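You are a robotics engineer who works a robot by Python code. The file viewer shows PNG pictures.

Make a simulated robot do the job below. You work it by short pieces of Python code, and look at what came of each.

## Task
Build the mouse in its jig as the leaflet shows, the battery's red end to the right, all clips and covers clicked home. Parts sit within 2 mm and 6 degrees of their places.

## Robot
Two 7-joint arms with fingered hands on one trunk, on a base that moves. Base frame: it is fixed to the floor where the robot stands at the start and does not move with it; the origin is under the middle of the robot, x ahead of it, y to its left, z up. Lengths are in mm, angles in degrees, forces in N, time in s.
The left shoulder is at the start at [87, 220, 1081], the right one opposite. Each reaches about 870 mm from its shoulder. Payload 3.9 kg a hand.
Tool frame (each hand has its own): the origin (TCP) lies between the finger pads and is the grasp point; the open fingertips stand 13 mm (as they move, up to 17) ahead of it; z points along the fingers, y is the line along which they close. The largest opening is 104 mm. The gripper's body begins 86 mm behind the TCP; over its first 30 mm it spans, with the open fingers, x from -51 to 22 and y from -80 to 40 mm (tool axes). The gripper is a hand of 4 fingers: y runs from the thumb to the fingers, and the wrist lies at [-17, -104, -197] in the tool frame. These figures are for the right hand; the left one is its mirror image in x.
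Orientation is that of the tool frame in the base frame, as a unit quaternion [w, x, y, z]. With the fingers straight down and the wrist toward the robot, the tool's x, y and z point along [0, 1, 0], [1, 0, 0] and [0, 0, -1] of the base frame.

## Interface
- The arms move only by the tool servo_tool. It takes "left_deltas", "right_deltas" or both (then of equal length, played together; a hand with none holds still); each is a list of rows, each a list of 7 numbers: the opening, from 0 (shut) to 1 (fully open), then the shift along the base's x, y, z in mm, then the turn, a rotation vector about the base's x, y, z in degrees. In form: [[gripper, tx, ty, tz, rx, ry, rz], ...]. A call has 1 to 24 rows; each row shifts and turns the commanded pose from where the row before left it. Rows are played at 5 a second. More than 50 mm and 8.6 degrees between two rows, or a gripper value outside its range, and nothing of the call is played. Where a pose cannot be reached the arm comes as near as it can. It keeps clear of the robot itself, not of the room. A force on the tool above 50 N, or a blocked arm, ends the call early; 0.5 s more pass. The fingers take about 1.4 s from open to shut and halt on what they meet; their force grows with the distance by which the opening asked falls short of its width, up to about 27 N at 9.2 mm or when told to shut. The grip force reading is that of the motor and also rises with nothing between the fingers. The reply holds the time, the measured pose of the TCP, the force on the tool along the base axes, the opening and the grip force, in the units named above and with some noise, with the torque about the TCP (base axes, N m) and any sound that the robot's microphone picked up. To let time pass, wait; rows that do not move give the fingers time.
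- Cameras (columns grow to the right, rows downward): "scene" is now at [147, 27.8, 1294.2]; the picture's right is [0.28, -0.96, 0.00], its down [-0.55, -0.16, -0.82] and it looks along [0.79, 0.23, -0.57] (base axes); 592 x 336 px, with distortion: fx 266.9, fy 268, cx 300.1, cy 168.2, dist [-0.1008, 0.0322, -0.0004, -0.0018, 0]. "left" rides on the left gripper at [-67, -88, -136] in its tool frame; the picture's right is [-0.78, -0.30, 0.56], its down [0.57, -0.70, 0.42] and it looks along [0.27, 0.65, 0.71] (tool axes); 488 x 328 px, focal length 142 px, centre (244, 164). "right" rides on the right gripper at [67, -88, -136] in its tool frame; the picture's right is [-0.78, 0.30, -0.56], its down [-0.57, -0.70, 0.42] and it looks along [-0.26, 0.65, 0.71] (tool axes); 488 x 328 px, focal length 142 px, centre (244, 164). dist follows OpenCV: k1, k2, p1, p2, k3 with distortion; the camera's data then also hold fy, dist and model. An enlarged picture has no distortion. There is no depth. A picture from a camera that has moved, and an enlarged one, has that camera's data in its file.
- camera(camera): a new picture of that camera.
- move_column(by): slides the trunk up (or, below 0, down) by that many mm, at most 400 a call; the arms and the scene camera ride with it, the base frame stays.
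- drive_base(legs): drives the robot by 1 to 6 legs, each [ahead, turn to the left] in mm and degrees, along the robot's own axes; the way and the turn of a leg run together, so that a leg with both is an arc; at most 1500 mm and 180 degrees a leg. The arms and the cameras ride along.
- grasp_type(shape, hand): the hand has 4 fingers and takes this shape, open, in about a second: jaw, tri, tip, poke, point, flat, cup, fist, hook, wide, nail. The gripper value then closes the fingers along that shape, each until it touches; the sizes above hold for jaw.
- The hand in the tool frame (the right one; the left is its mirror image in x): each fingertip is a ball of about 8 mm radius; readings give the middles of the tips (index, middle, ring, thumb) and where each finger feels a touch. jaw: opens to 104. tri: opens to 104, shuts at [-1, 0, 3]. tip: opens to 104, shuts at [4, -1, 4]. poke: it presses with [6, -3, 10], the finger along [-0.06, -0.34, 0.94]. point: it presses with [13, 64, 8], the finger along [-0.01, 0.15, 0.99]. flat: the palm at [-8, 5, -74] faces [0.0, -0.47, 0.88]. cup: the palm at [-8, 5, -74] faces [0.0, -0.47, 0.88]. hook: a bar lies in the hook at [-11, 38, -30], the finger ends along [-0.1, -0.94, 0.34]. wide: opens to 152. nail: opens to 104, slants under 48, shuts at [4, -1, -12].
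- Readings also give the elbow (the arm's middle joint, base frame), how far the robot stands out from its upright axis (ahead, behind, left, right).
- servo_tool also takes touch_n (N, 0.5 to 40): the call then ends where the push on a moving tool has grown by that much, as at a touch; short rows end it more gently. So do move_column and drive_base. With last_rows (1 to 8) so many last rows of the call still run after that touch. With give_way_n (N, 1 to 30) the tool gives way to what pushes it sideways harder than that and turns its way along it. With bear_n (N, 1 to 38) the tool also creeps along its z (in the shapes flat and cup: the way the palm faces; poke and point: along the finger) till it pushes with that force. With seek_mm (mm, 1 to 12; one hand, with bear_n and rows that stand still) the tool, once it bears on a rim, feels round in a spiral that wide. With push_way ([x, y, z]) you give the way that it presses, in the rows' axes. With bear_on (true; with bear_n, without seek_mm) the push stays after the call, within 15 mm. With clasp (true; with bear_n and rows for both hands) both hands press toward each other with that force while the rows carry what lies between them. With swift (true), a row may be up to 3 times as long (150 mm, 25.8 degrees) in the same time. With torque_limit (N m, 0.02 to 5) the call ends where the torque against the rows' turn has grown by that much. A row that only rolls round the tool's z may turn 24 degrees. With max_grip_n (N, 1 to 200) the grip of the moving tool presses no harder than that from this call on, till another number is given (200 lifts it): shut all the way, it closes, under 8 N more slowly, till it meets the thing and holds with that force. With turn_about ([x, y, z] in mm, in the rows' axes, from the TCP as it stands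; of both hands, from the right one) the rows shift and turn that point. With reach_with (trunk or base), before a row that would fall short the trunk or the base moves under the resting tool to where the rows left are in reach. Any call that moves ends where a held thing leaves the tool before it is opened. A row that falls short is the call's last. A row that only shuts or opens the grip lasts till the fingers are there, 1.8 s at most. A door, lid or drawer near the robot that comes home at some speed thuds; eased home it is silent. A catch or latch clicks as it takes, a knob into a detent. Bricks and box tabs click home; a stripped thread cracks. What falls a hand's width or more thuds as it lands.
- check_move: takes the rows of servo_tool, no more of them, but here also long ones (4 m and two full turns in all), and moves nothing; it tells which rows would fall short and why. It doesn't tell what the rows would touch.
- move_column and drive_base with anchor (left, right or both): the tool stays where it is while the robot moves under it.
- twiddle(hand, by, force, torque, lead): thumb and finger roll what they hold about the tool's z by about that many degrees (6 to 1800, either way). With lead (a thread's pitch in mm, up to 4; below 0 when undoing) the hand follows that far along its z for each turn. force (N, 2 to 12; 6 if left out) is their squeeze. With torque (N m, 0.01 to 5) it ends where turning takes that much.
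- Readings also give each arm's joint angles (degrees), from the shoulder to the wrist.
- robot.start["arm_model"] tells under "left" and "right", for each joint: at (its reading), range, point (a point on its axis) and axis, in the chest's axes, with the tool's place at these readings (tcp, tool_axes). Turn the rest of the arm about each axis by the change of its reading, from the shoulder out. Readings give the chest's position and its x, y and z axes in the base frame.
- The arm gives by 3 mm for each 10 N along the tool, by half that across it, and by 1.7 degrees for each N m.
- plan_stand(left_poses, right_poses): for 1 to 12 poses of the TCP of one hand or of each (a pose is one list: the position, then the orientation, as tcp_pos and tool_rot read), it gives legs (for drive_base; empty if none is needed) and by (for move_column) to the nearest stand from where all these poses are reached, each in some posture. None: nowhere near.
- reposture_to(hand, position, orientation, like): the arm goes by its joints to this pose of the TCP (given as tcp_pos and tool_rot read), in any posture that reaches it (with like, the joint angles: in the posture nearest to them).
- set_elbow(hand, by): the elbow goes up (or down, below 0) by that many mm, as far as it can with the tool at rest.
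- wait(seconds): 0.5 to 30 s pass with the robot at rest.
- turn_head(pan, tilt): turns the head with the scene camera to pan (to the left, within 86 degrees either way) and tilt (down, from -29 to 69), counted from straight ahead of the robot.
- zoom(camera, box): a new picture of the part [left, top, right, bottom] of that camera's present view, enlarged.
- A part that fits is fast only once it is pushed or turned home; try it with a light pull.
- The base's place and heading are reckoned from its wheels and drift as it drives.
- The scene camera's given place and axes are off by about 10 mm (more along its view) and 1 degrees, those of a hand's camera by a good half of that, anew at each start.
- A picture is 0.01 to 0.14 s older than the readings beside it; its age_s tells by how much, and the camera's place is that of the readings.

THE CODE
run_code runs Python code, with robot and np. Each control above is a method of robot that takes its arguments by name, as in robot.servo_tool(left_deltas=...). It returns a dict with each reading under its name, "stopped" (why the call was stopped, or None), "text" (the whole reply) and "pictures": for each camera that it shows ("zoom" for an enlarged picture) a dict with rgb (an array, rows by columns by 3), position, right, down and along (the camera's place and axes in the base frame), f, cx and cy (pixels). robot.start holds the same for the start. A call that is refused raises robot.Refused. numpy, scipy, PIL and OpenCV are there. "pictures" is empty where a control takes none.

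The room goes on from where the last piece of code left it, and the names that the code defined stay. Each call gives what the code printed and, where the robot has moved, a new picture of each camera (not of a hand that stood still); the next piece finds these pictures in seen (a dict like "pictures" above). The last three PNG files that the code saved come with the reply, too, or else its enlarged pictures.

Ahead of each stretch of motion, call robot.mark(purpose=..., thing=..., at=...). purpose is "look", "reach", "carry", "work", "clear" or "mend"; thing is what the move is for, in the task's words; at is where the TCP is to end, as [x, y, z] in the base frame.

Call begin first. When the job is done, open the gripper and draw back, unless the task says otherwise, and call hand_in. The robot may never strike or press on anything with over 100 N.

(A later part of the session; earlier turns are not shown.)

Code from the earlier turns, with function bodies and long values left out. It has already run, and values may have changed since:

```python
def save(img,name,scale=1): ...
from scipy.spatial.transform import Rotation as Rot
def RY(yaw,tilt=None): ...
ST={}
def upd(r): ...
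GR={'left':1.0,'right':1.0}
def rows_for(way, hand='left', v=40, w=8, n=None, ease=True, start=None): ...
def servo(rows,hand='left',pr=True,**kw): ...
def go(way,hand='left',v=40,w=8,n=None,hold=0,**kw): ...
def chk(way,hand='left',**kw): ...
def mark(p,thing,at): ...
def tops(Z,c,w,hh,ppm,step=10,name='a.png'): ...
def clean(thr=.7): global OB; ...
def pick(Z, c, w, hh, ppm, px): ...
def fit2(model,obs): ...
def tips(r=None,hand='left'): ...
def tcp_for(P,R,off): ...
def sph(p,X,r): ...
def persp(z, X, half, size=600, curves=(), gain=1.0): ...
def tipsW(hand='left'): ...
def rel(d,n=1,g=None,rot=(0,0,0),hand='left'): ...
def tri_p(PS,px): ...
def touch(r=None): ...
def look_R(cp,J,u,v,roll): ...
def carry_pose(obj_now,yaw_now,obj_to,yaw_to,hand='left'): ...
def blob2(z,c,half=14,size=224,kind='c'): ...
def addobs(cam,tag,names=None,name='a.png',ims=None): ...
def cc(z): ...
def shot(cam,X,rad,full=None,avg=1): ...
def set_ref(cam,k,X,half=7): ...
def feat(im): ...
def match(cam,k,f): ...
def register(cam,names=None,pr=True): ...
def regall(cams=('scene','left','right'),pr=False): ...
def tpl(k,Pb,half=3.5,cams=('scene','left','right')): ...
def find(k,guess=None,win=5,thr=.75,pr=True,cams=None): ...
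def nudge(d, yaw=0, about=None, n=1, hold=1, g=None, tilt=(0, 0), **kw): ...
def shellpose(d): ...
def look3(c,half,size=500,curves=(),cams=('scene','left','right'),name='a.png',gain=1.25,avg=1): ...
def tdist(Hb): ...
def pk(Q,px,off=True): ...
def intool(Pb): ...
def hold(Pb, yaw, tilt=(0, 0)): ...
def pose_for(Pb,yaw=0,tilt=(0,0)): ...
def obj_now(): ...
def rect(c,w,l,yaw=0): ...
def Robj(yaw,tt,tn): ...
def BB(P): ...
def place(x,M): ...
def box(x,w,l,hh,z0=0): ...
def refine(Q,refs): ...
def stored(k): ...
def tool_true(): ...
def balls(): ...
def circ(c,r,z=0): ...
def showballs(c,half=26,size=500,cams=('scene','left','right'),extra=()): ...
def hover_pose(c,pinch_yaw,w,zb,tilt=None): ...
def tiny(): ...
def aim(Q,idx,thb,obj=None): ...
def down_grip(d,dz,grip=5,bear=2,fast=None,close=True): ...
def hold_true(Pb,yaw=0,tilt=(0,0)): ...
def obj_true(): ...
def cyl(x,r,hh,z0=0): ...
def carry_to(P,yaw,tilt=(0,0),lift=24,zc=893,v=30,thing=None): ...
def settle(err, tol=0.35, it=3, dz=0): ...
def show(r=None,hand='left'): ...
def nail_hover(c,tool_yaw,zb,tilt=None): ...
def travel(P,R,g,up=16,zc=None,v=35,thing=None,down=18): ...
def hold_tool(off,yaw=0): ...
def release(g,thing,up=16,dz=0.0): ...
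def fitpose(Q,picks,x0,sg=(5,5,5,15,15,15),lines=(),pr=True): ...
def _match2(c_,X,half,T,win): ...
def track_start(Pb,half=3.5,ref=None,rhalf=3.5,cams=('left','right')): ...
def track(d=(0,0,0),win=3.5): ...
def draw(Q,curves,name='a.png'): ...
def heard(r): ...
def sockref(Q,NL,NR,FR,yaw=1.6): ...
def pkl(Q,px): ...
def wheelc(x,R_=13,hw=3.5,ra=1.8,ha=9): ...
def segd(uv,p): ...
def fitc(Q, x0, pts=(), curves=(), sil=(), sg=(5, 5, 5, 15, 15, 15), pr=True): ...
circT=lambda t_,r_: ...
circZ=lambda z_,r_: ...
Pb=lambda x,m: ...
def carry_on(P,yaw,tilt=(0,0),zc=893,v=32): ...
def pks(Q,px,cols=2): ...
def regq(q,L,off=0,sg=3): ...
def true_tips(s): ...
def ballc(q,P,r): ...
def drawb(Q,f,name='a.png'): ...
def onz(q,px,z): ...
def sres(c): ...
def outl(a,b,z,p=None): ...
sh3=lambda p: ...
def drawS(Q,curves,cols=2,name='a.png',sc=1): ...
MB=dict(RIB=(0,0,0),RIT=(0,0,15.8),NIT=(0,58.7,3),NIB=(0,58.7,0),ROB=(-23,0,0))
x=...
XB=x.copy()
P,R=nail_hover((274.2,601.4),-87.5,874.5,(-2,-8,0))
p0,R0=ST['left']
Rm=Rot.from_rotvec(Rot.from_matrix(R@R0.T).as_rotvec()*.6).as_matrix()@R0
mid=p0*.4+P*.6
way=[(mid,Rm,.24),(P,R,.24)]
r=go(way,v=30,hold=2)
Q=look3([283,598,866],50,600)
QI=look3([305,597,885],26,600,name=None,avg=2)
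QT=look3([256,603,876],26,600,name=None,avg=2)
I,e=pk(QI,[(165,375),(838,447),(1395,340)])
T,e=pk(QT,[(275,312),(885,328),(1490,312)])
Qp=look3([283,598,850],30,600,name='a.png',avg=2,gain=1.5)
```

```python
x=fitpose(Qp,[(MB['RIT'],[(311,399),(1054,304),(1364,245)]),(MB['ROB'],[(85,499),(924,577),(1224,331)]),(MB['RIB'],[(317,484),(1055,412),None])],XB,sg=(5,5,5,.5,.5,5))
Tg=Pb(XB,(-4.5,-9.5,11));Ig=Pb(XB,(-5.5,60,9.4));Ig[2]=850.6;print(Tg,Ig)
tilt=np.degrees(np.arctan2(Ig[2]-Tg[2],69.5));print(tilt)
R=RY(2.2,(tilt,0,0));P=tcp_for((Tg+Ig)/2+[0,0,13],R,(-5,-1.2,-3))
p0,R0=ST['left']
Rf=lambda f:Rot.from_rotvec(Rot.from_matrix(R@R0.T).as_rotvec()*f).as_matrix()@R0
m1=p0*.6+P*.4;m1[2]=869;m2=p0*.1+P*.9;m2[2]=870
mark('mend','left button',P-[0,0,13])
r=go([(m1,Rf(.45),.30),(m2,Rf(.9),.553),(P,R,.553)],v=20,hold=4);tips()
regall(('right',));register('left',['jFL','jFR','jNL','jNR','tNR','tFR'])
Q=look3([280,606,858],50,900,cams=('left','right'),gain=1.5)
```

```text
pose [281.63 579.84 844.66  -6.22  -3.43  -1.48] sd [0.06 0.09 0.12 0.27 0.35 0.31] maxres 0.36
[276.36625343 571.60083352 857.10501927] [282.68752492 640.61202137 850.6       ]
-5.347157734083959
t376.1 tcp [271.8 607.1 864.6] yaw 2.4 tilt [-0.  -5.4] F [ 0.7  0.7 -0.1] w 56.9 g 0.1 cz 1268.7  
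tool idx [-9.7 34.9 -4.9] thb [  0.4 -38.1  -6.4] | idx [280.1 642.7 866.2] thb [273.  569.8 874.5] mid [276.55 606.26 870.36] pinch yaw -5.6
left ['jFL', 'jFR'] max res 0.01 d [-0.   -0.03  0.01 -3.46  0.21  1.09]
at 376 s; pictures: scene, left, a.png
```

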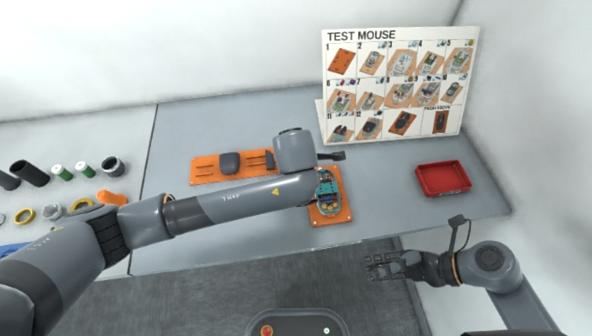

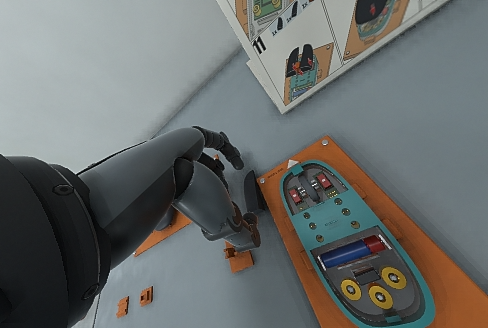

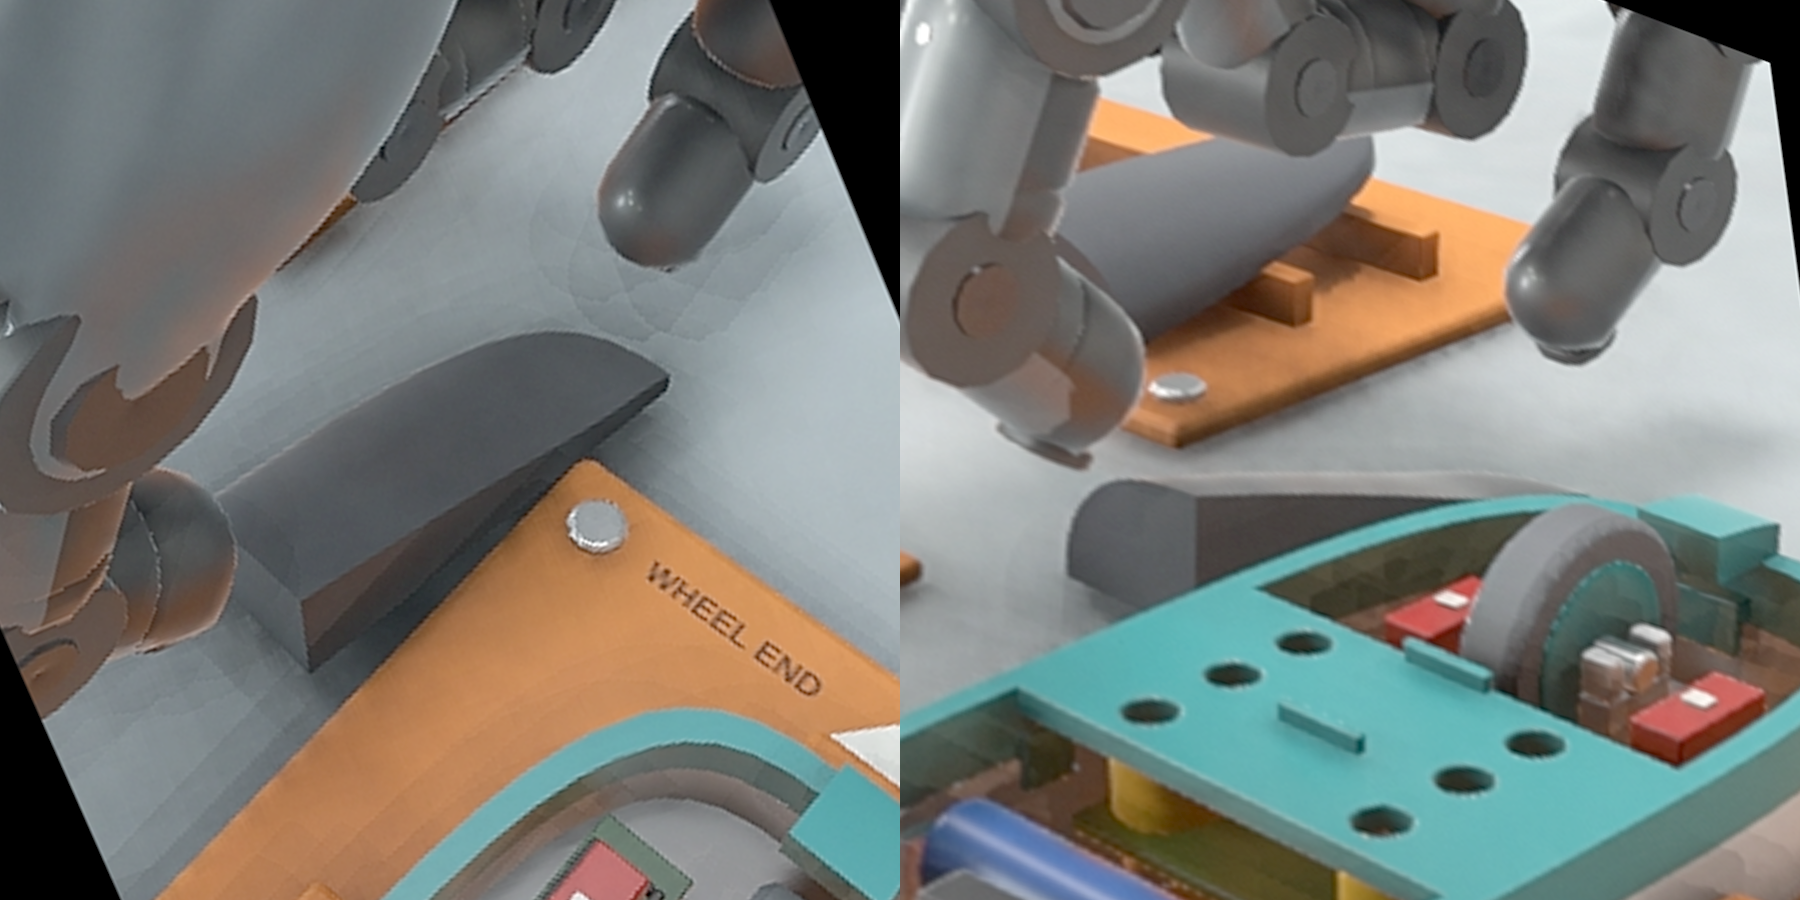

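```python
aim(Q,[(658,208),(1565,290)],[(145,555),(1068,372)])
x=fitpose(Q,[(MB['RIT'],[(302,601),(1197,494)]),(MB['ROB'],[None,(1068,574)]),(MB['RIB'],[(310,672),None]),(MB['NIT'],[(669,375),None]),(MB['NIB'],[(666,391),None])],XB)
for k in MB: print(k,Pb(x,MB[k]).round(2))
QI=look3([279,640,862],14,600,cams=('left','right'),name=None,avg=3,gain=1.5)
QT=look3([273,572,870],14,600,cams=('left','right'),name=None,avg=3,gain=1.5)
QN=look3([282,636,844],14,600,cams=('left',),name=None,avg=3,gain=1.7)
save(np.vstack([np.hstack([q['rgb'] for q in QI+QN]),np.hstack([q['rgb'] for q in QT+QN])]),'b.png')
```

```text
idx [280.41 642.04 867.5 ] 0.07 thb [273.56 570.11 875.79] 0.3 mid [276.98 606.08 871.64] yaw -5.4 gap 58.0 | vs reading [ 0.4 -0.2  1.3] true tool [-13.1  32.5  -5.1] [ -3.3 -39.5  -6.6]
pose [282.24 579.82 845.28  -5.61  -3.54  -1.97] sd [0.14 0.11 0.16 0.15 0.17 0.32] maxres 0.12
RIB [282.24 579.82 845.28]
RIT [281.7  580.8  861.04]
NIT [287.93 638.32 844.86]
NIB [288.04 638.14 841.87]
ROB [259.37 582.04 844.36]
at 376 s; pictures: b.png
```

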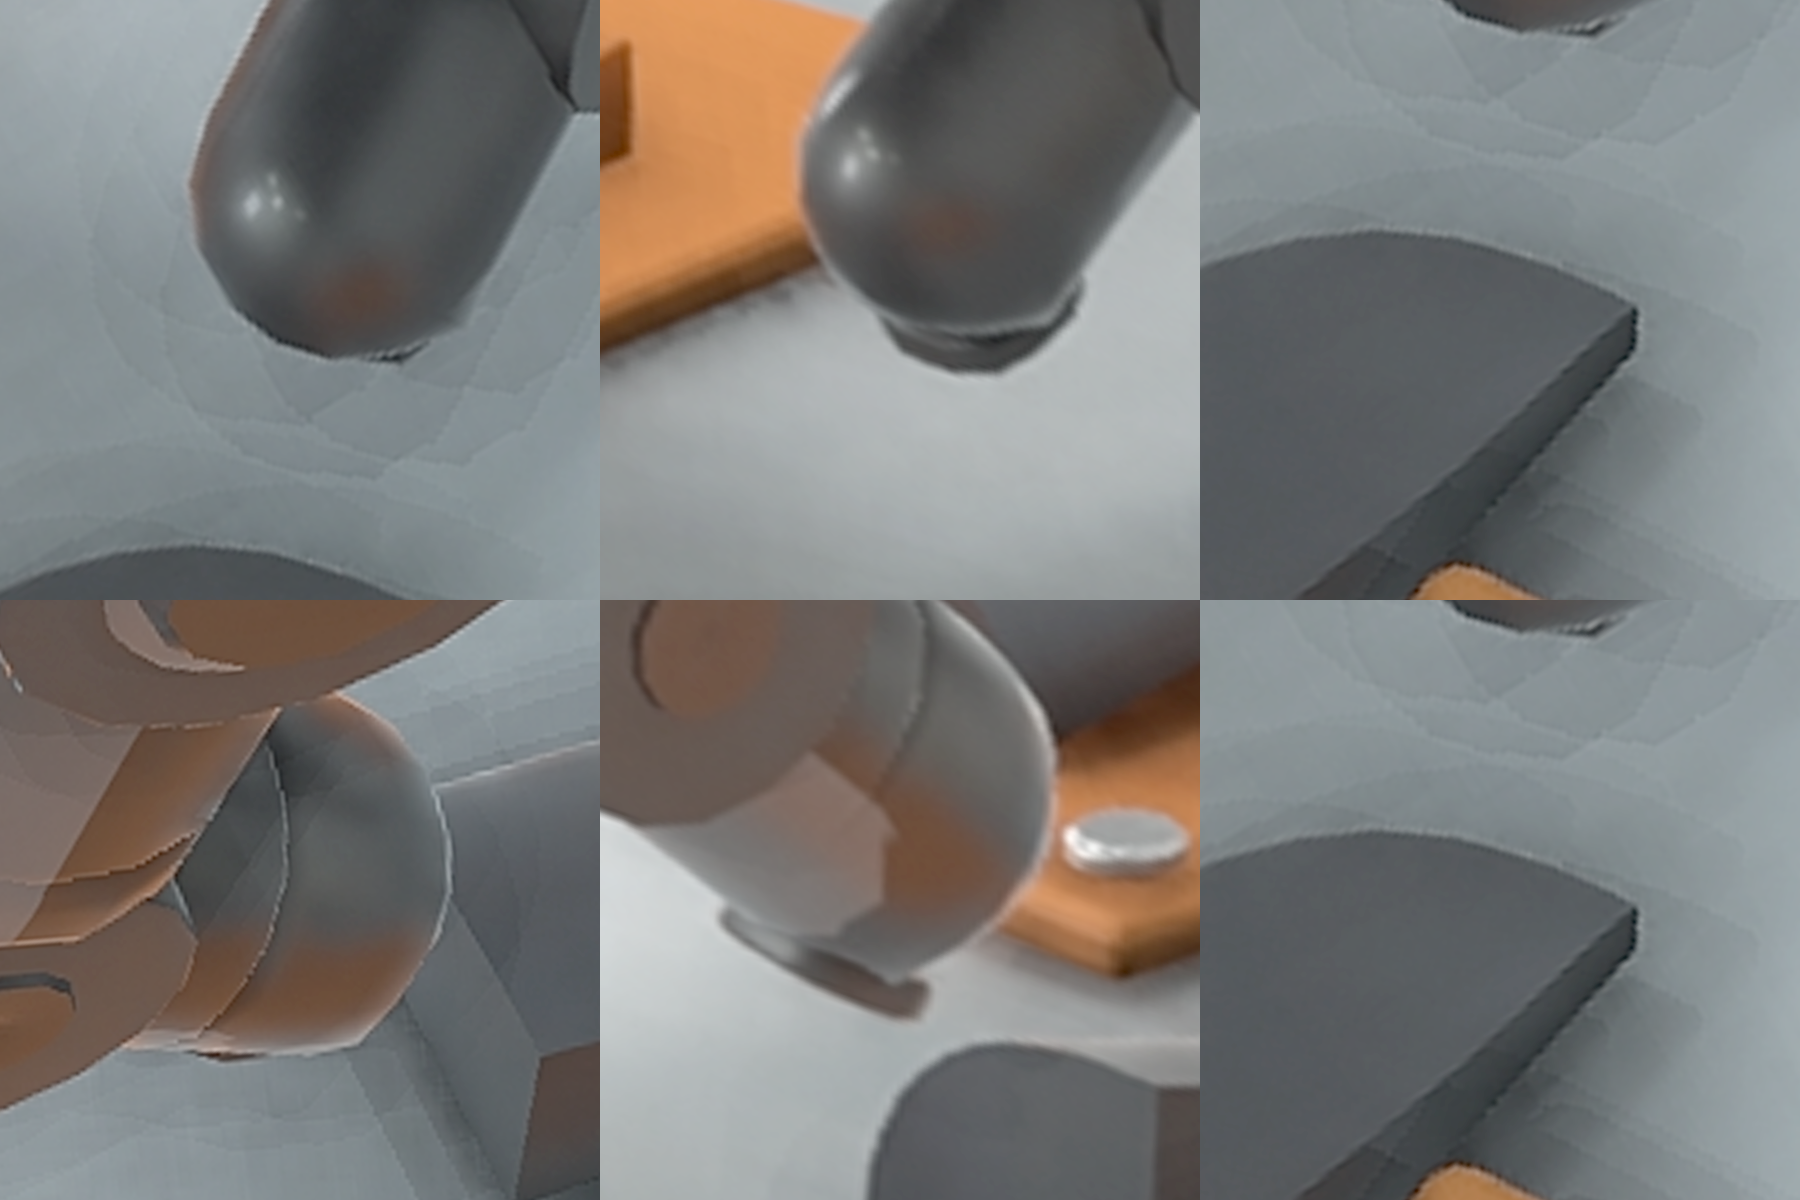

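```python
XB=x.copy()
Tg=Pb(XB,(-4.5,-10.2,11.5));Ig=Pb(XB,(-5.5,62,8.5));print(Tg,Ig)
d=(Tg+Ig)/2-np.array([276.98,606.08,871.64]);print(d)
r=servo(rel((d[0],d[1],-4),2)+rel((0,0,-8.5),2)+rel((0,0,0),1));tips();touch()
regall(('right',));register('left',['jFL','jFR','jNL','jNR','tNR','tFR'])
Q=look3([280,606,853],50,900,cams=('left','right'),gain=1.5)
```

```text
[276.36392219 570.83357552 857.16652585] [282.59982066 642.46935546 849.936823  ]
[  2.50187143   0.57146549 -18.08832558]
t377.2 tcp [275.2 607.  852.4] yaw 2.4 tilt [-0.  -5.4] F [0.5 0.6 0.4] w 56.9 g 0.1 cz 1268.2  
tool idx [-9.7 34.9 -4.9] thb [  0.4 -38.1  -6.4] | idx [283.5 642.5 854. ] thb [276.3 569.6 862.3] mid [279.9  606.08 858.16] pinch yaw -5.6
[]
left ['jFL', 'jFR'] max res 0.02 d [-0.   -0.02 -0.   -1.63  0.01  0.96]
at 377 s; pictures: scene, left, a.png
```

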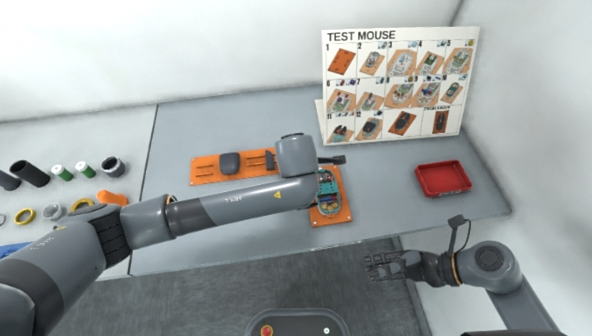

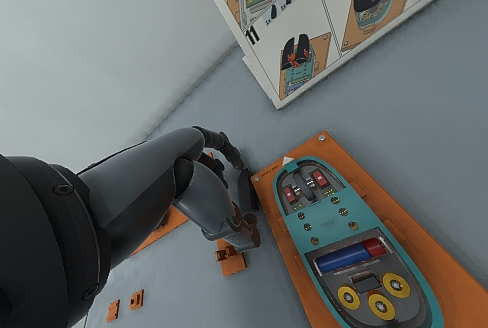

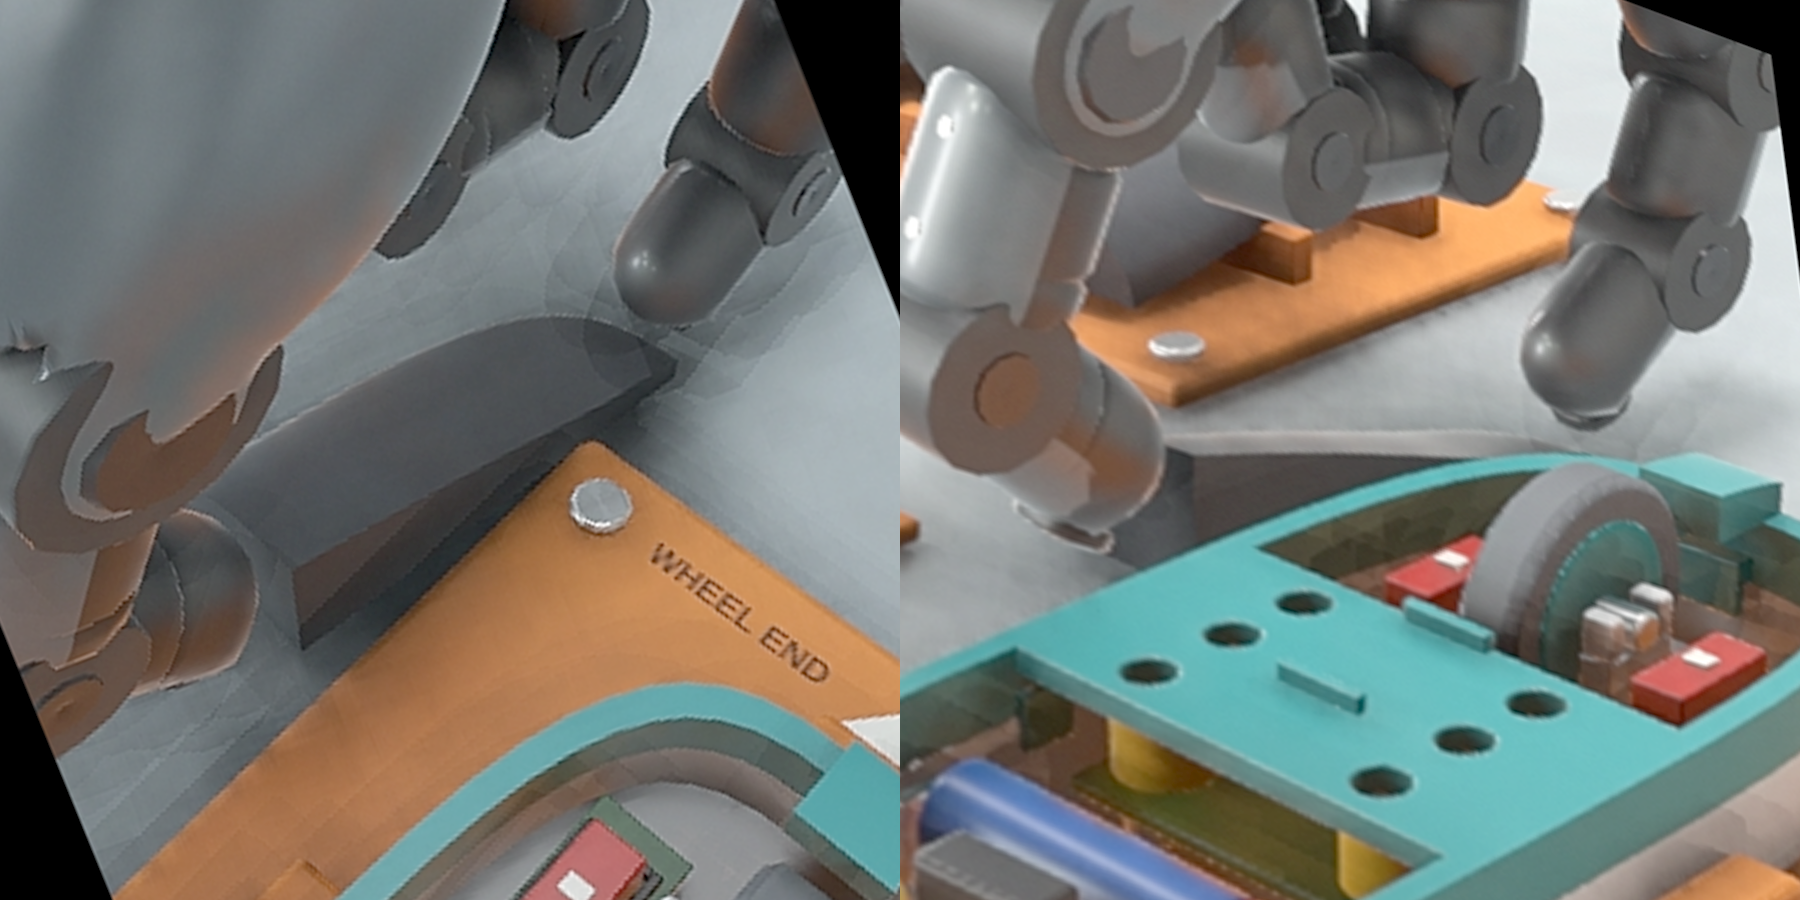

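```python
m=aim(Q,[(672,263),(1581,357)],[(170,595),(1087,455)])
x=fitpose(Q,[(MB['RIT'],[(293,571),(1195,455)]),(MB['RIB'],[(302,651),None]),(MB['NIT'],[(677,358),None])],XB,sg=(5,5,5,1,.3,.3))
Tg=Pb(x,(-4.5,-10.2,11.5));Ig=Pb(x,(-5.5,62,8.5));print(Tg,Ig,(Tg+Ig)/2-m)
```

```text
idx [281.8  643.73 853.67] 0.02 thb [275.75 570.45 862.37] 0.27 mid [278.77 607.09 858.02] yaw -4.7 gap 59.3 | vs reading [-1.1  1.  -0.1] true tool [-9.7 35.1 -4.5] [ -0.6 -38.4  -6.3]
pose [282.26 579.89 845.13  -5.52  -3.03  -1.97] sd [0.13 0.11 0.18 0.17 0.18 0.27] maxres 0.10
[276.3976465  570.78833082 856.93330066] [282.5113353  642.49628364 850.34298113] [ 0.6794909  -0.44769277 -4.3818591 ]
at 377 s; pictures: none, as the robot has not moved
```

```python
r=servo(rel((0.7,-0.5,-2),1)+rel((0,0,-5),5),touch_n=2.5);tips();touch()
regall(('right',));register('left',['jFL','jFR','jNL','jNR','tNR','tFR'])
Q=look3([280,606,851],50,900,cams=('left','right'),gain=1.6)
```

```text
t379.1 tcp [277.3 606.9 846.5] yaw 2.2 tilt [ 0.1 -5.3] F [-0.1  0.3  1.9] w 57.4 g 0.1 cz 1268.2 STOP stopped in row 6 (left hand): the force on the tool changed by as much as w 
tool idx [-9.6 34.9 -6.5] thb [  0.4 -38.1  -6.4] | idx [285.5 642.6 849.7] thb [278.3 569.6 856.4] mid [281.9  606.12 853.06] pinch yaw -5.6
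['left_touch: [[-10.1, 32.4, 0.4], -, -, -]']
left ['jFL', 'jFR'] max res 0.06 d [-0.01 -0.03 -0.05 -3.54 -0.28  2.32]
at 379 s; pictures: scene, left, a.png
```

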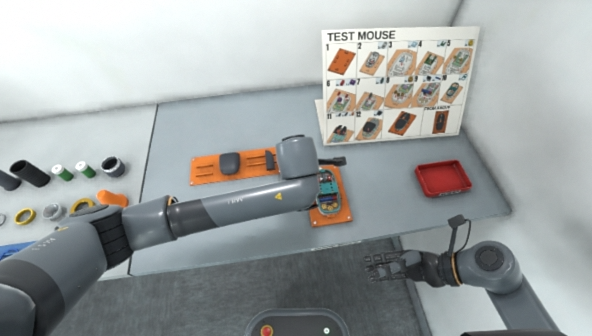

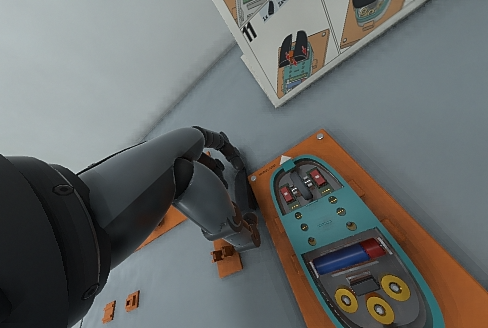

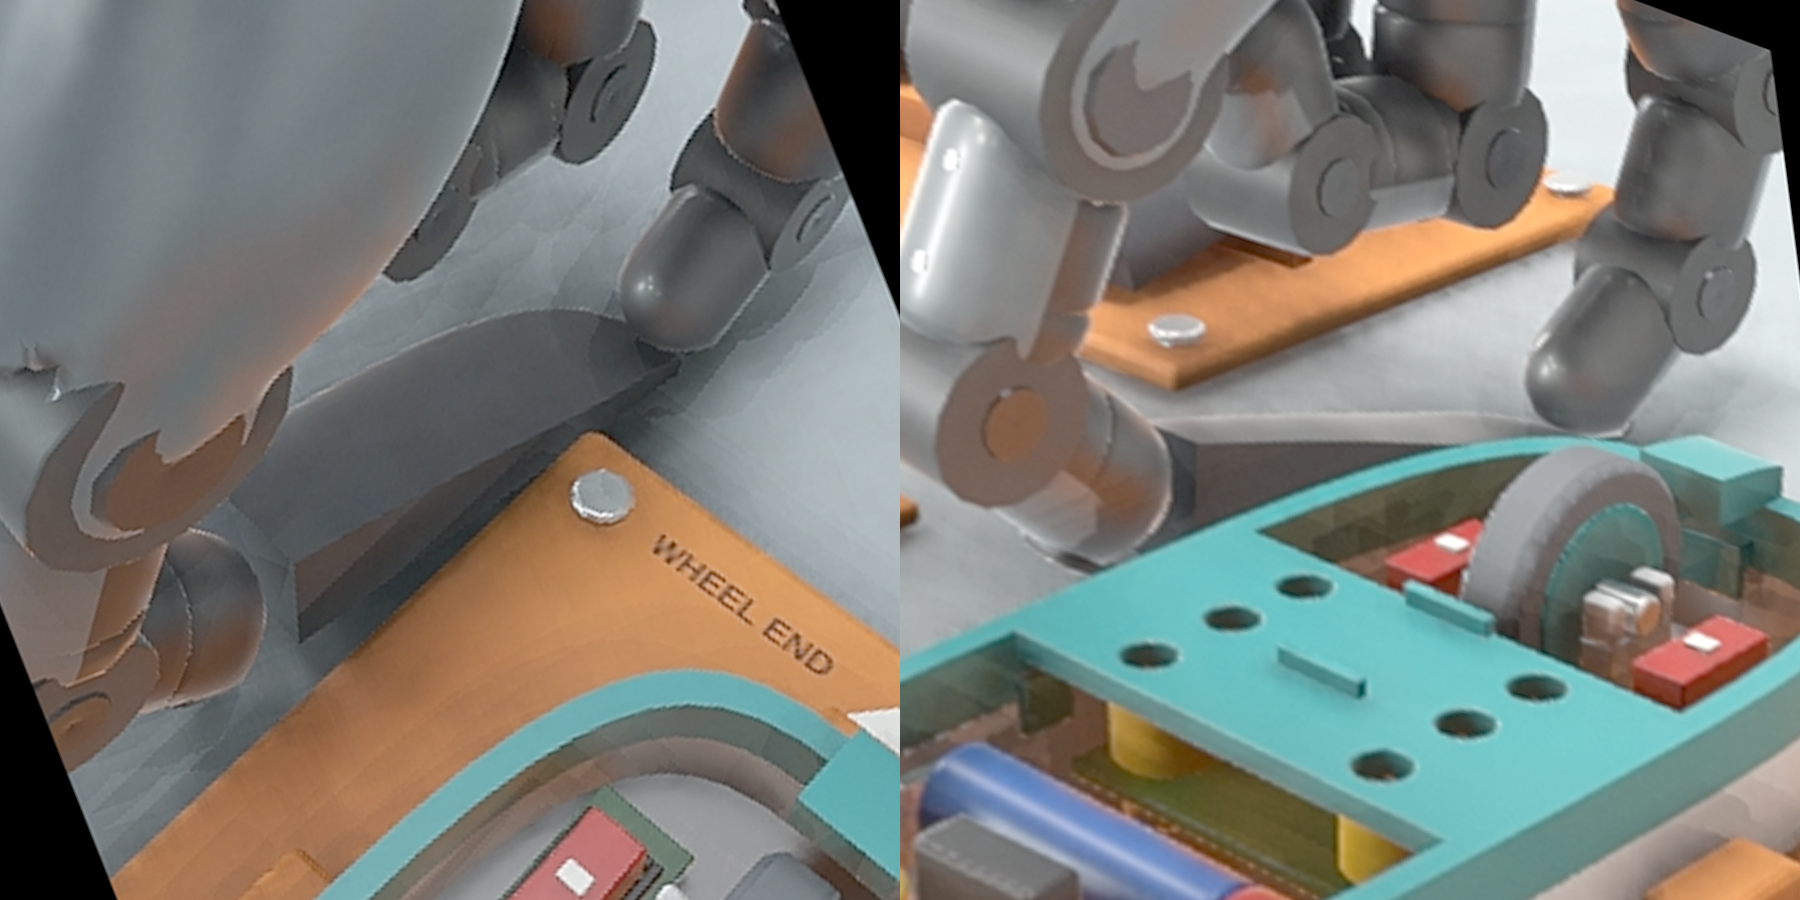

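```python
m=aim(Q,[(679,292),(1586,378)],[(177,617),(1094,487)])
x=fitpose(Q,[(MB['RIT'],[(294,561),(1197,444)]),(MB['RIB'],[(301,641),None]),(MB['NIT'],[(681,361),None])],XB,sg=(5,5,5,1,.3,.3))
Ro=Robj(*x[3:6]);print('idx in button',Ro.T@(pk(Q,[(679,292),(1586,378)])[0]-x[:3]),'thb',Ro.T@(pk(Q,[(177,617),(1094,487)])[0]-x[:3]))
QN=look3([284,639,845],12,700,cams=('left','right'),name='b.png',avg=3,gain=1.9)
```

```text
idx [284.06 642.17 849.98] 0.08 thb [277.11 569.94 857.48] 0.35 mid [280.59 606.06 853.73] yaw -5.5 gap 58.3 | vs reading [-1.3 -0.1  0.7] true tool [-11.5  31.7  -6.3] [ -1.6 -40.6  -7.1]
pose [282.16 580.1  844.29  -6.04  -3.71  -1.78] sd [0.18 0.15 0.2  0.18 0.17 0.3 ] maxres 0.22
idx in button [-4.35013915 61.46039517  9.63087345] thb [ -3.46657713 -11.42163634  12.65646443]
at 379 s; pictures: b.png
```

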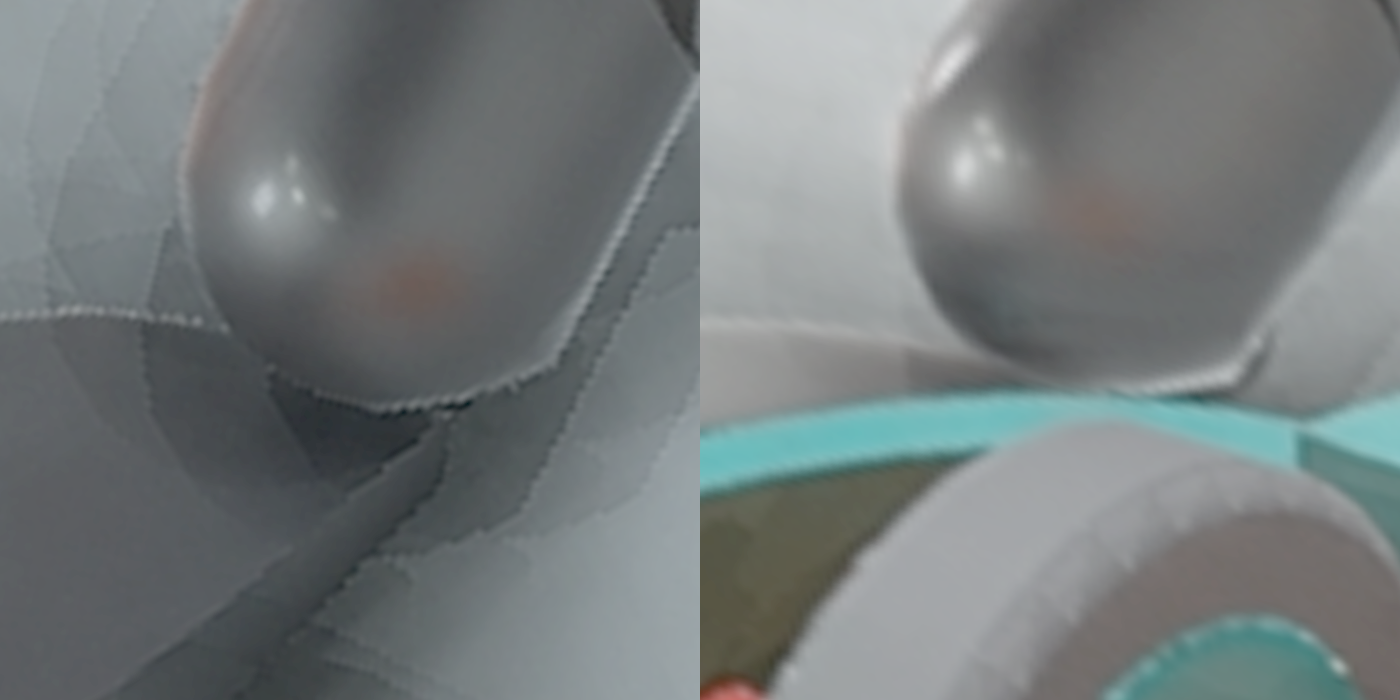

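```python
rows=rel((-.4,.6,-1.3),1,g=.525)+rel((-.4,.6,-1.3),1,g=.50)+rel((0,0,-1.3),1,g=.475)+rel((0,0,0),3,g=0.0)
r=servo(rows,max_grip_n=8);tips();touch()
regall(('right',));register('left',['jFL','jFR','jNL','jNR','tNR','tFR'])
Q=look3([280,606,851],50,900,cams=('left','right'),gain=1.6)
QN=look3([284,637,845],12,700,cams=('left','right'),name='b.png',avg=2,gain=1.9)
```

```text
t380.4 tcp [277.  609.1 845.9] yaw 2.1 tilt [ 0.3 -5.1] F [0.4 0.5 5.6] w 56.0 g 7.4 cz 1268.2  
tool idx [-10.5  32.2  -6.7] thb [  0.3 -35.1  -8.2] | idx [286.3 642.1 849.7] thb [277.9 574.9 857.2] mid [282.08 608.51 853.46] pinch yaw -7.1
['left_mean force: [0.24, -0.47, 4.63]', 'left_touch: [[-10.7, 29.8, 1.9], -, -, [-0.8, -28.1, -8.0]]']
left ['jFL', 'jFR'] max res 0.03 d [-0.01 -0.03 -0.02 -4.67  0.12  1.52]
at 380 s; pictures: scene, a.png, b.png
```

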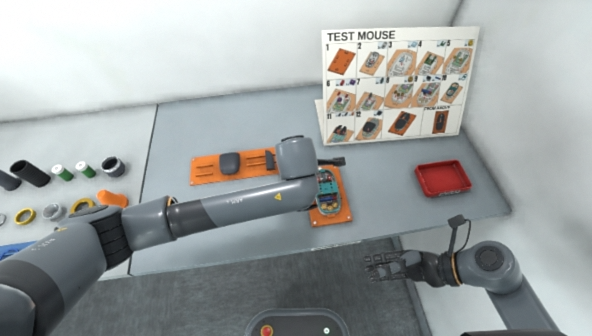

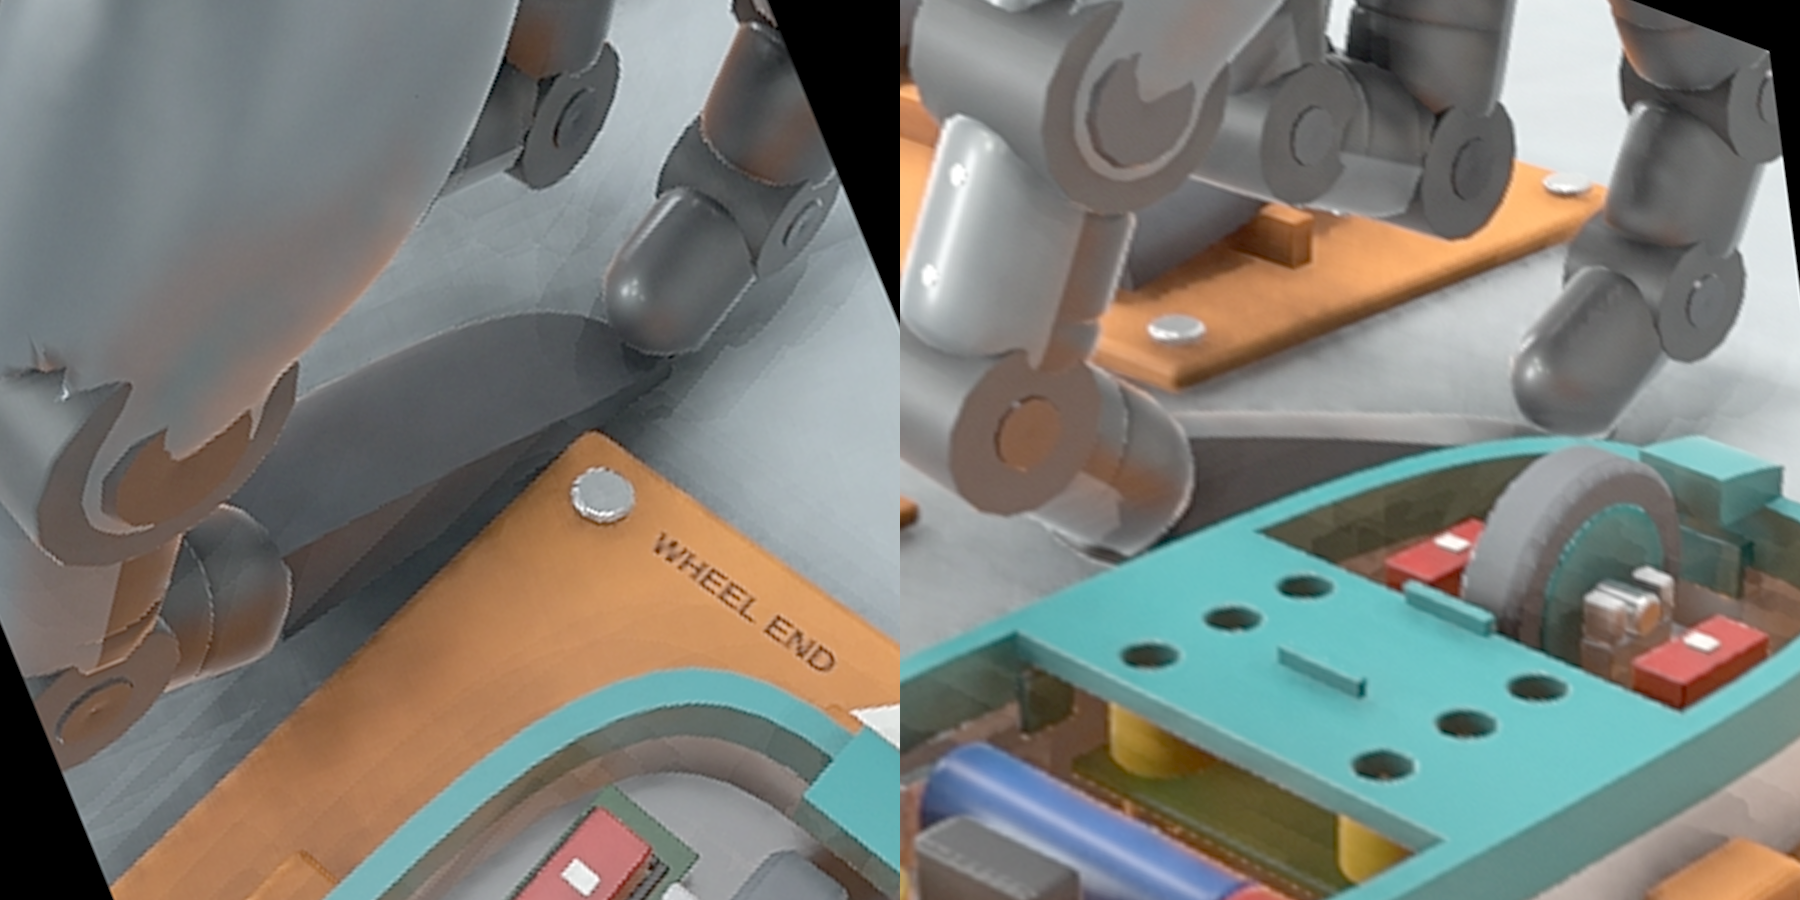

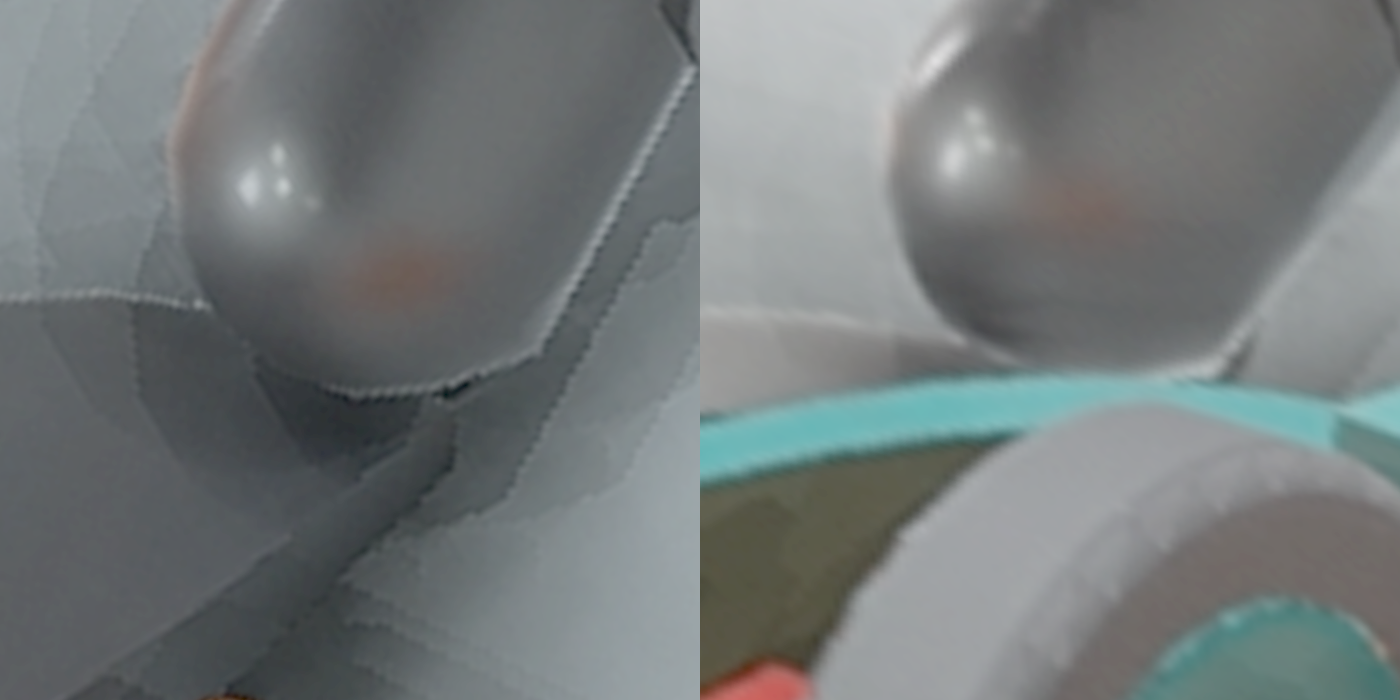

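```python
r=servo(rel((0,0,10),3)+rel((0,0,0),2));tips();touch()
regall(('right',));register('left',['jFL','jFR','jNL','jNR','tNR','tFR'])
Q=look3([280,606,858],50,900,cams=('left','right'),gain=1.6)
QN=look3([284,637,852],12,700,cams=('left','right'),name='b.png',avg=2,gain=1.9)
r=upd(robot.wait(seconds=1.0));show(r);tips();touch()
QN2=look3([284,637,852],12,700,cams=('left','right'),name='c.png',avg=2,gain=1.9)
```

```text
t381.5 tcp [276.8 607.5 852.5] yaw 2.2 tilt [ 0.  -5.5] F [-0.2 -0.4  0.4] w 56.1 g 7.1 cz 1268.2  
tool idx [-10.   33.6  -5.8] thb [  0.2 -33.7  -8. ] | idx [285.5 641.8 855. ] thb [277.9 574.7 863.7] mid [281.67 608.26 859.36] pinch yaw -6.4
['left_mean force: [-0.17, -0.32, -0.16]', 'left_touch: [[-12.6, 30.8, 2.4], -, -, [-0.8, -27.3, -7.9]]']
left ['jFL', 'jFR'] max res 0.03 d [-0.01 -0.03 -0.02 -3.03 -0.09  1.32]
t382.5 tcp [277.  607.4 852.5] yaw 2.2 tilt [ 0.  -5.5] F [ 0.8 -0.8  0. ] w 56.1 g 8.3 cz 1268.2  
tool idx [-10.   33.6  -5.8] thb [  0.2 -33.7  -8. ] | idx [285.7 641.8 855. ] thb [278.1 574.6 863.7] mid [281.89 608.21 859.36] pinch yaw -6.4
['left_mean force: [-0.1, 0.19, -0.3]', 'left_touch: [[-11.4, 30.8, 2.2], -, -, [-1.0, -27.5, -8.0]]']
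at 383 s; pictures: scene, left, a.png, b.png, c.png
```

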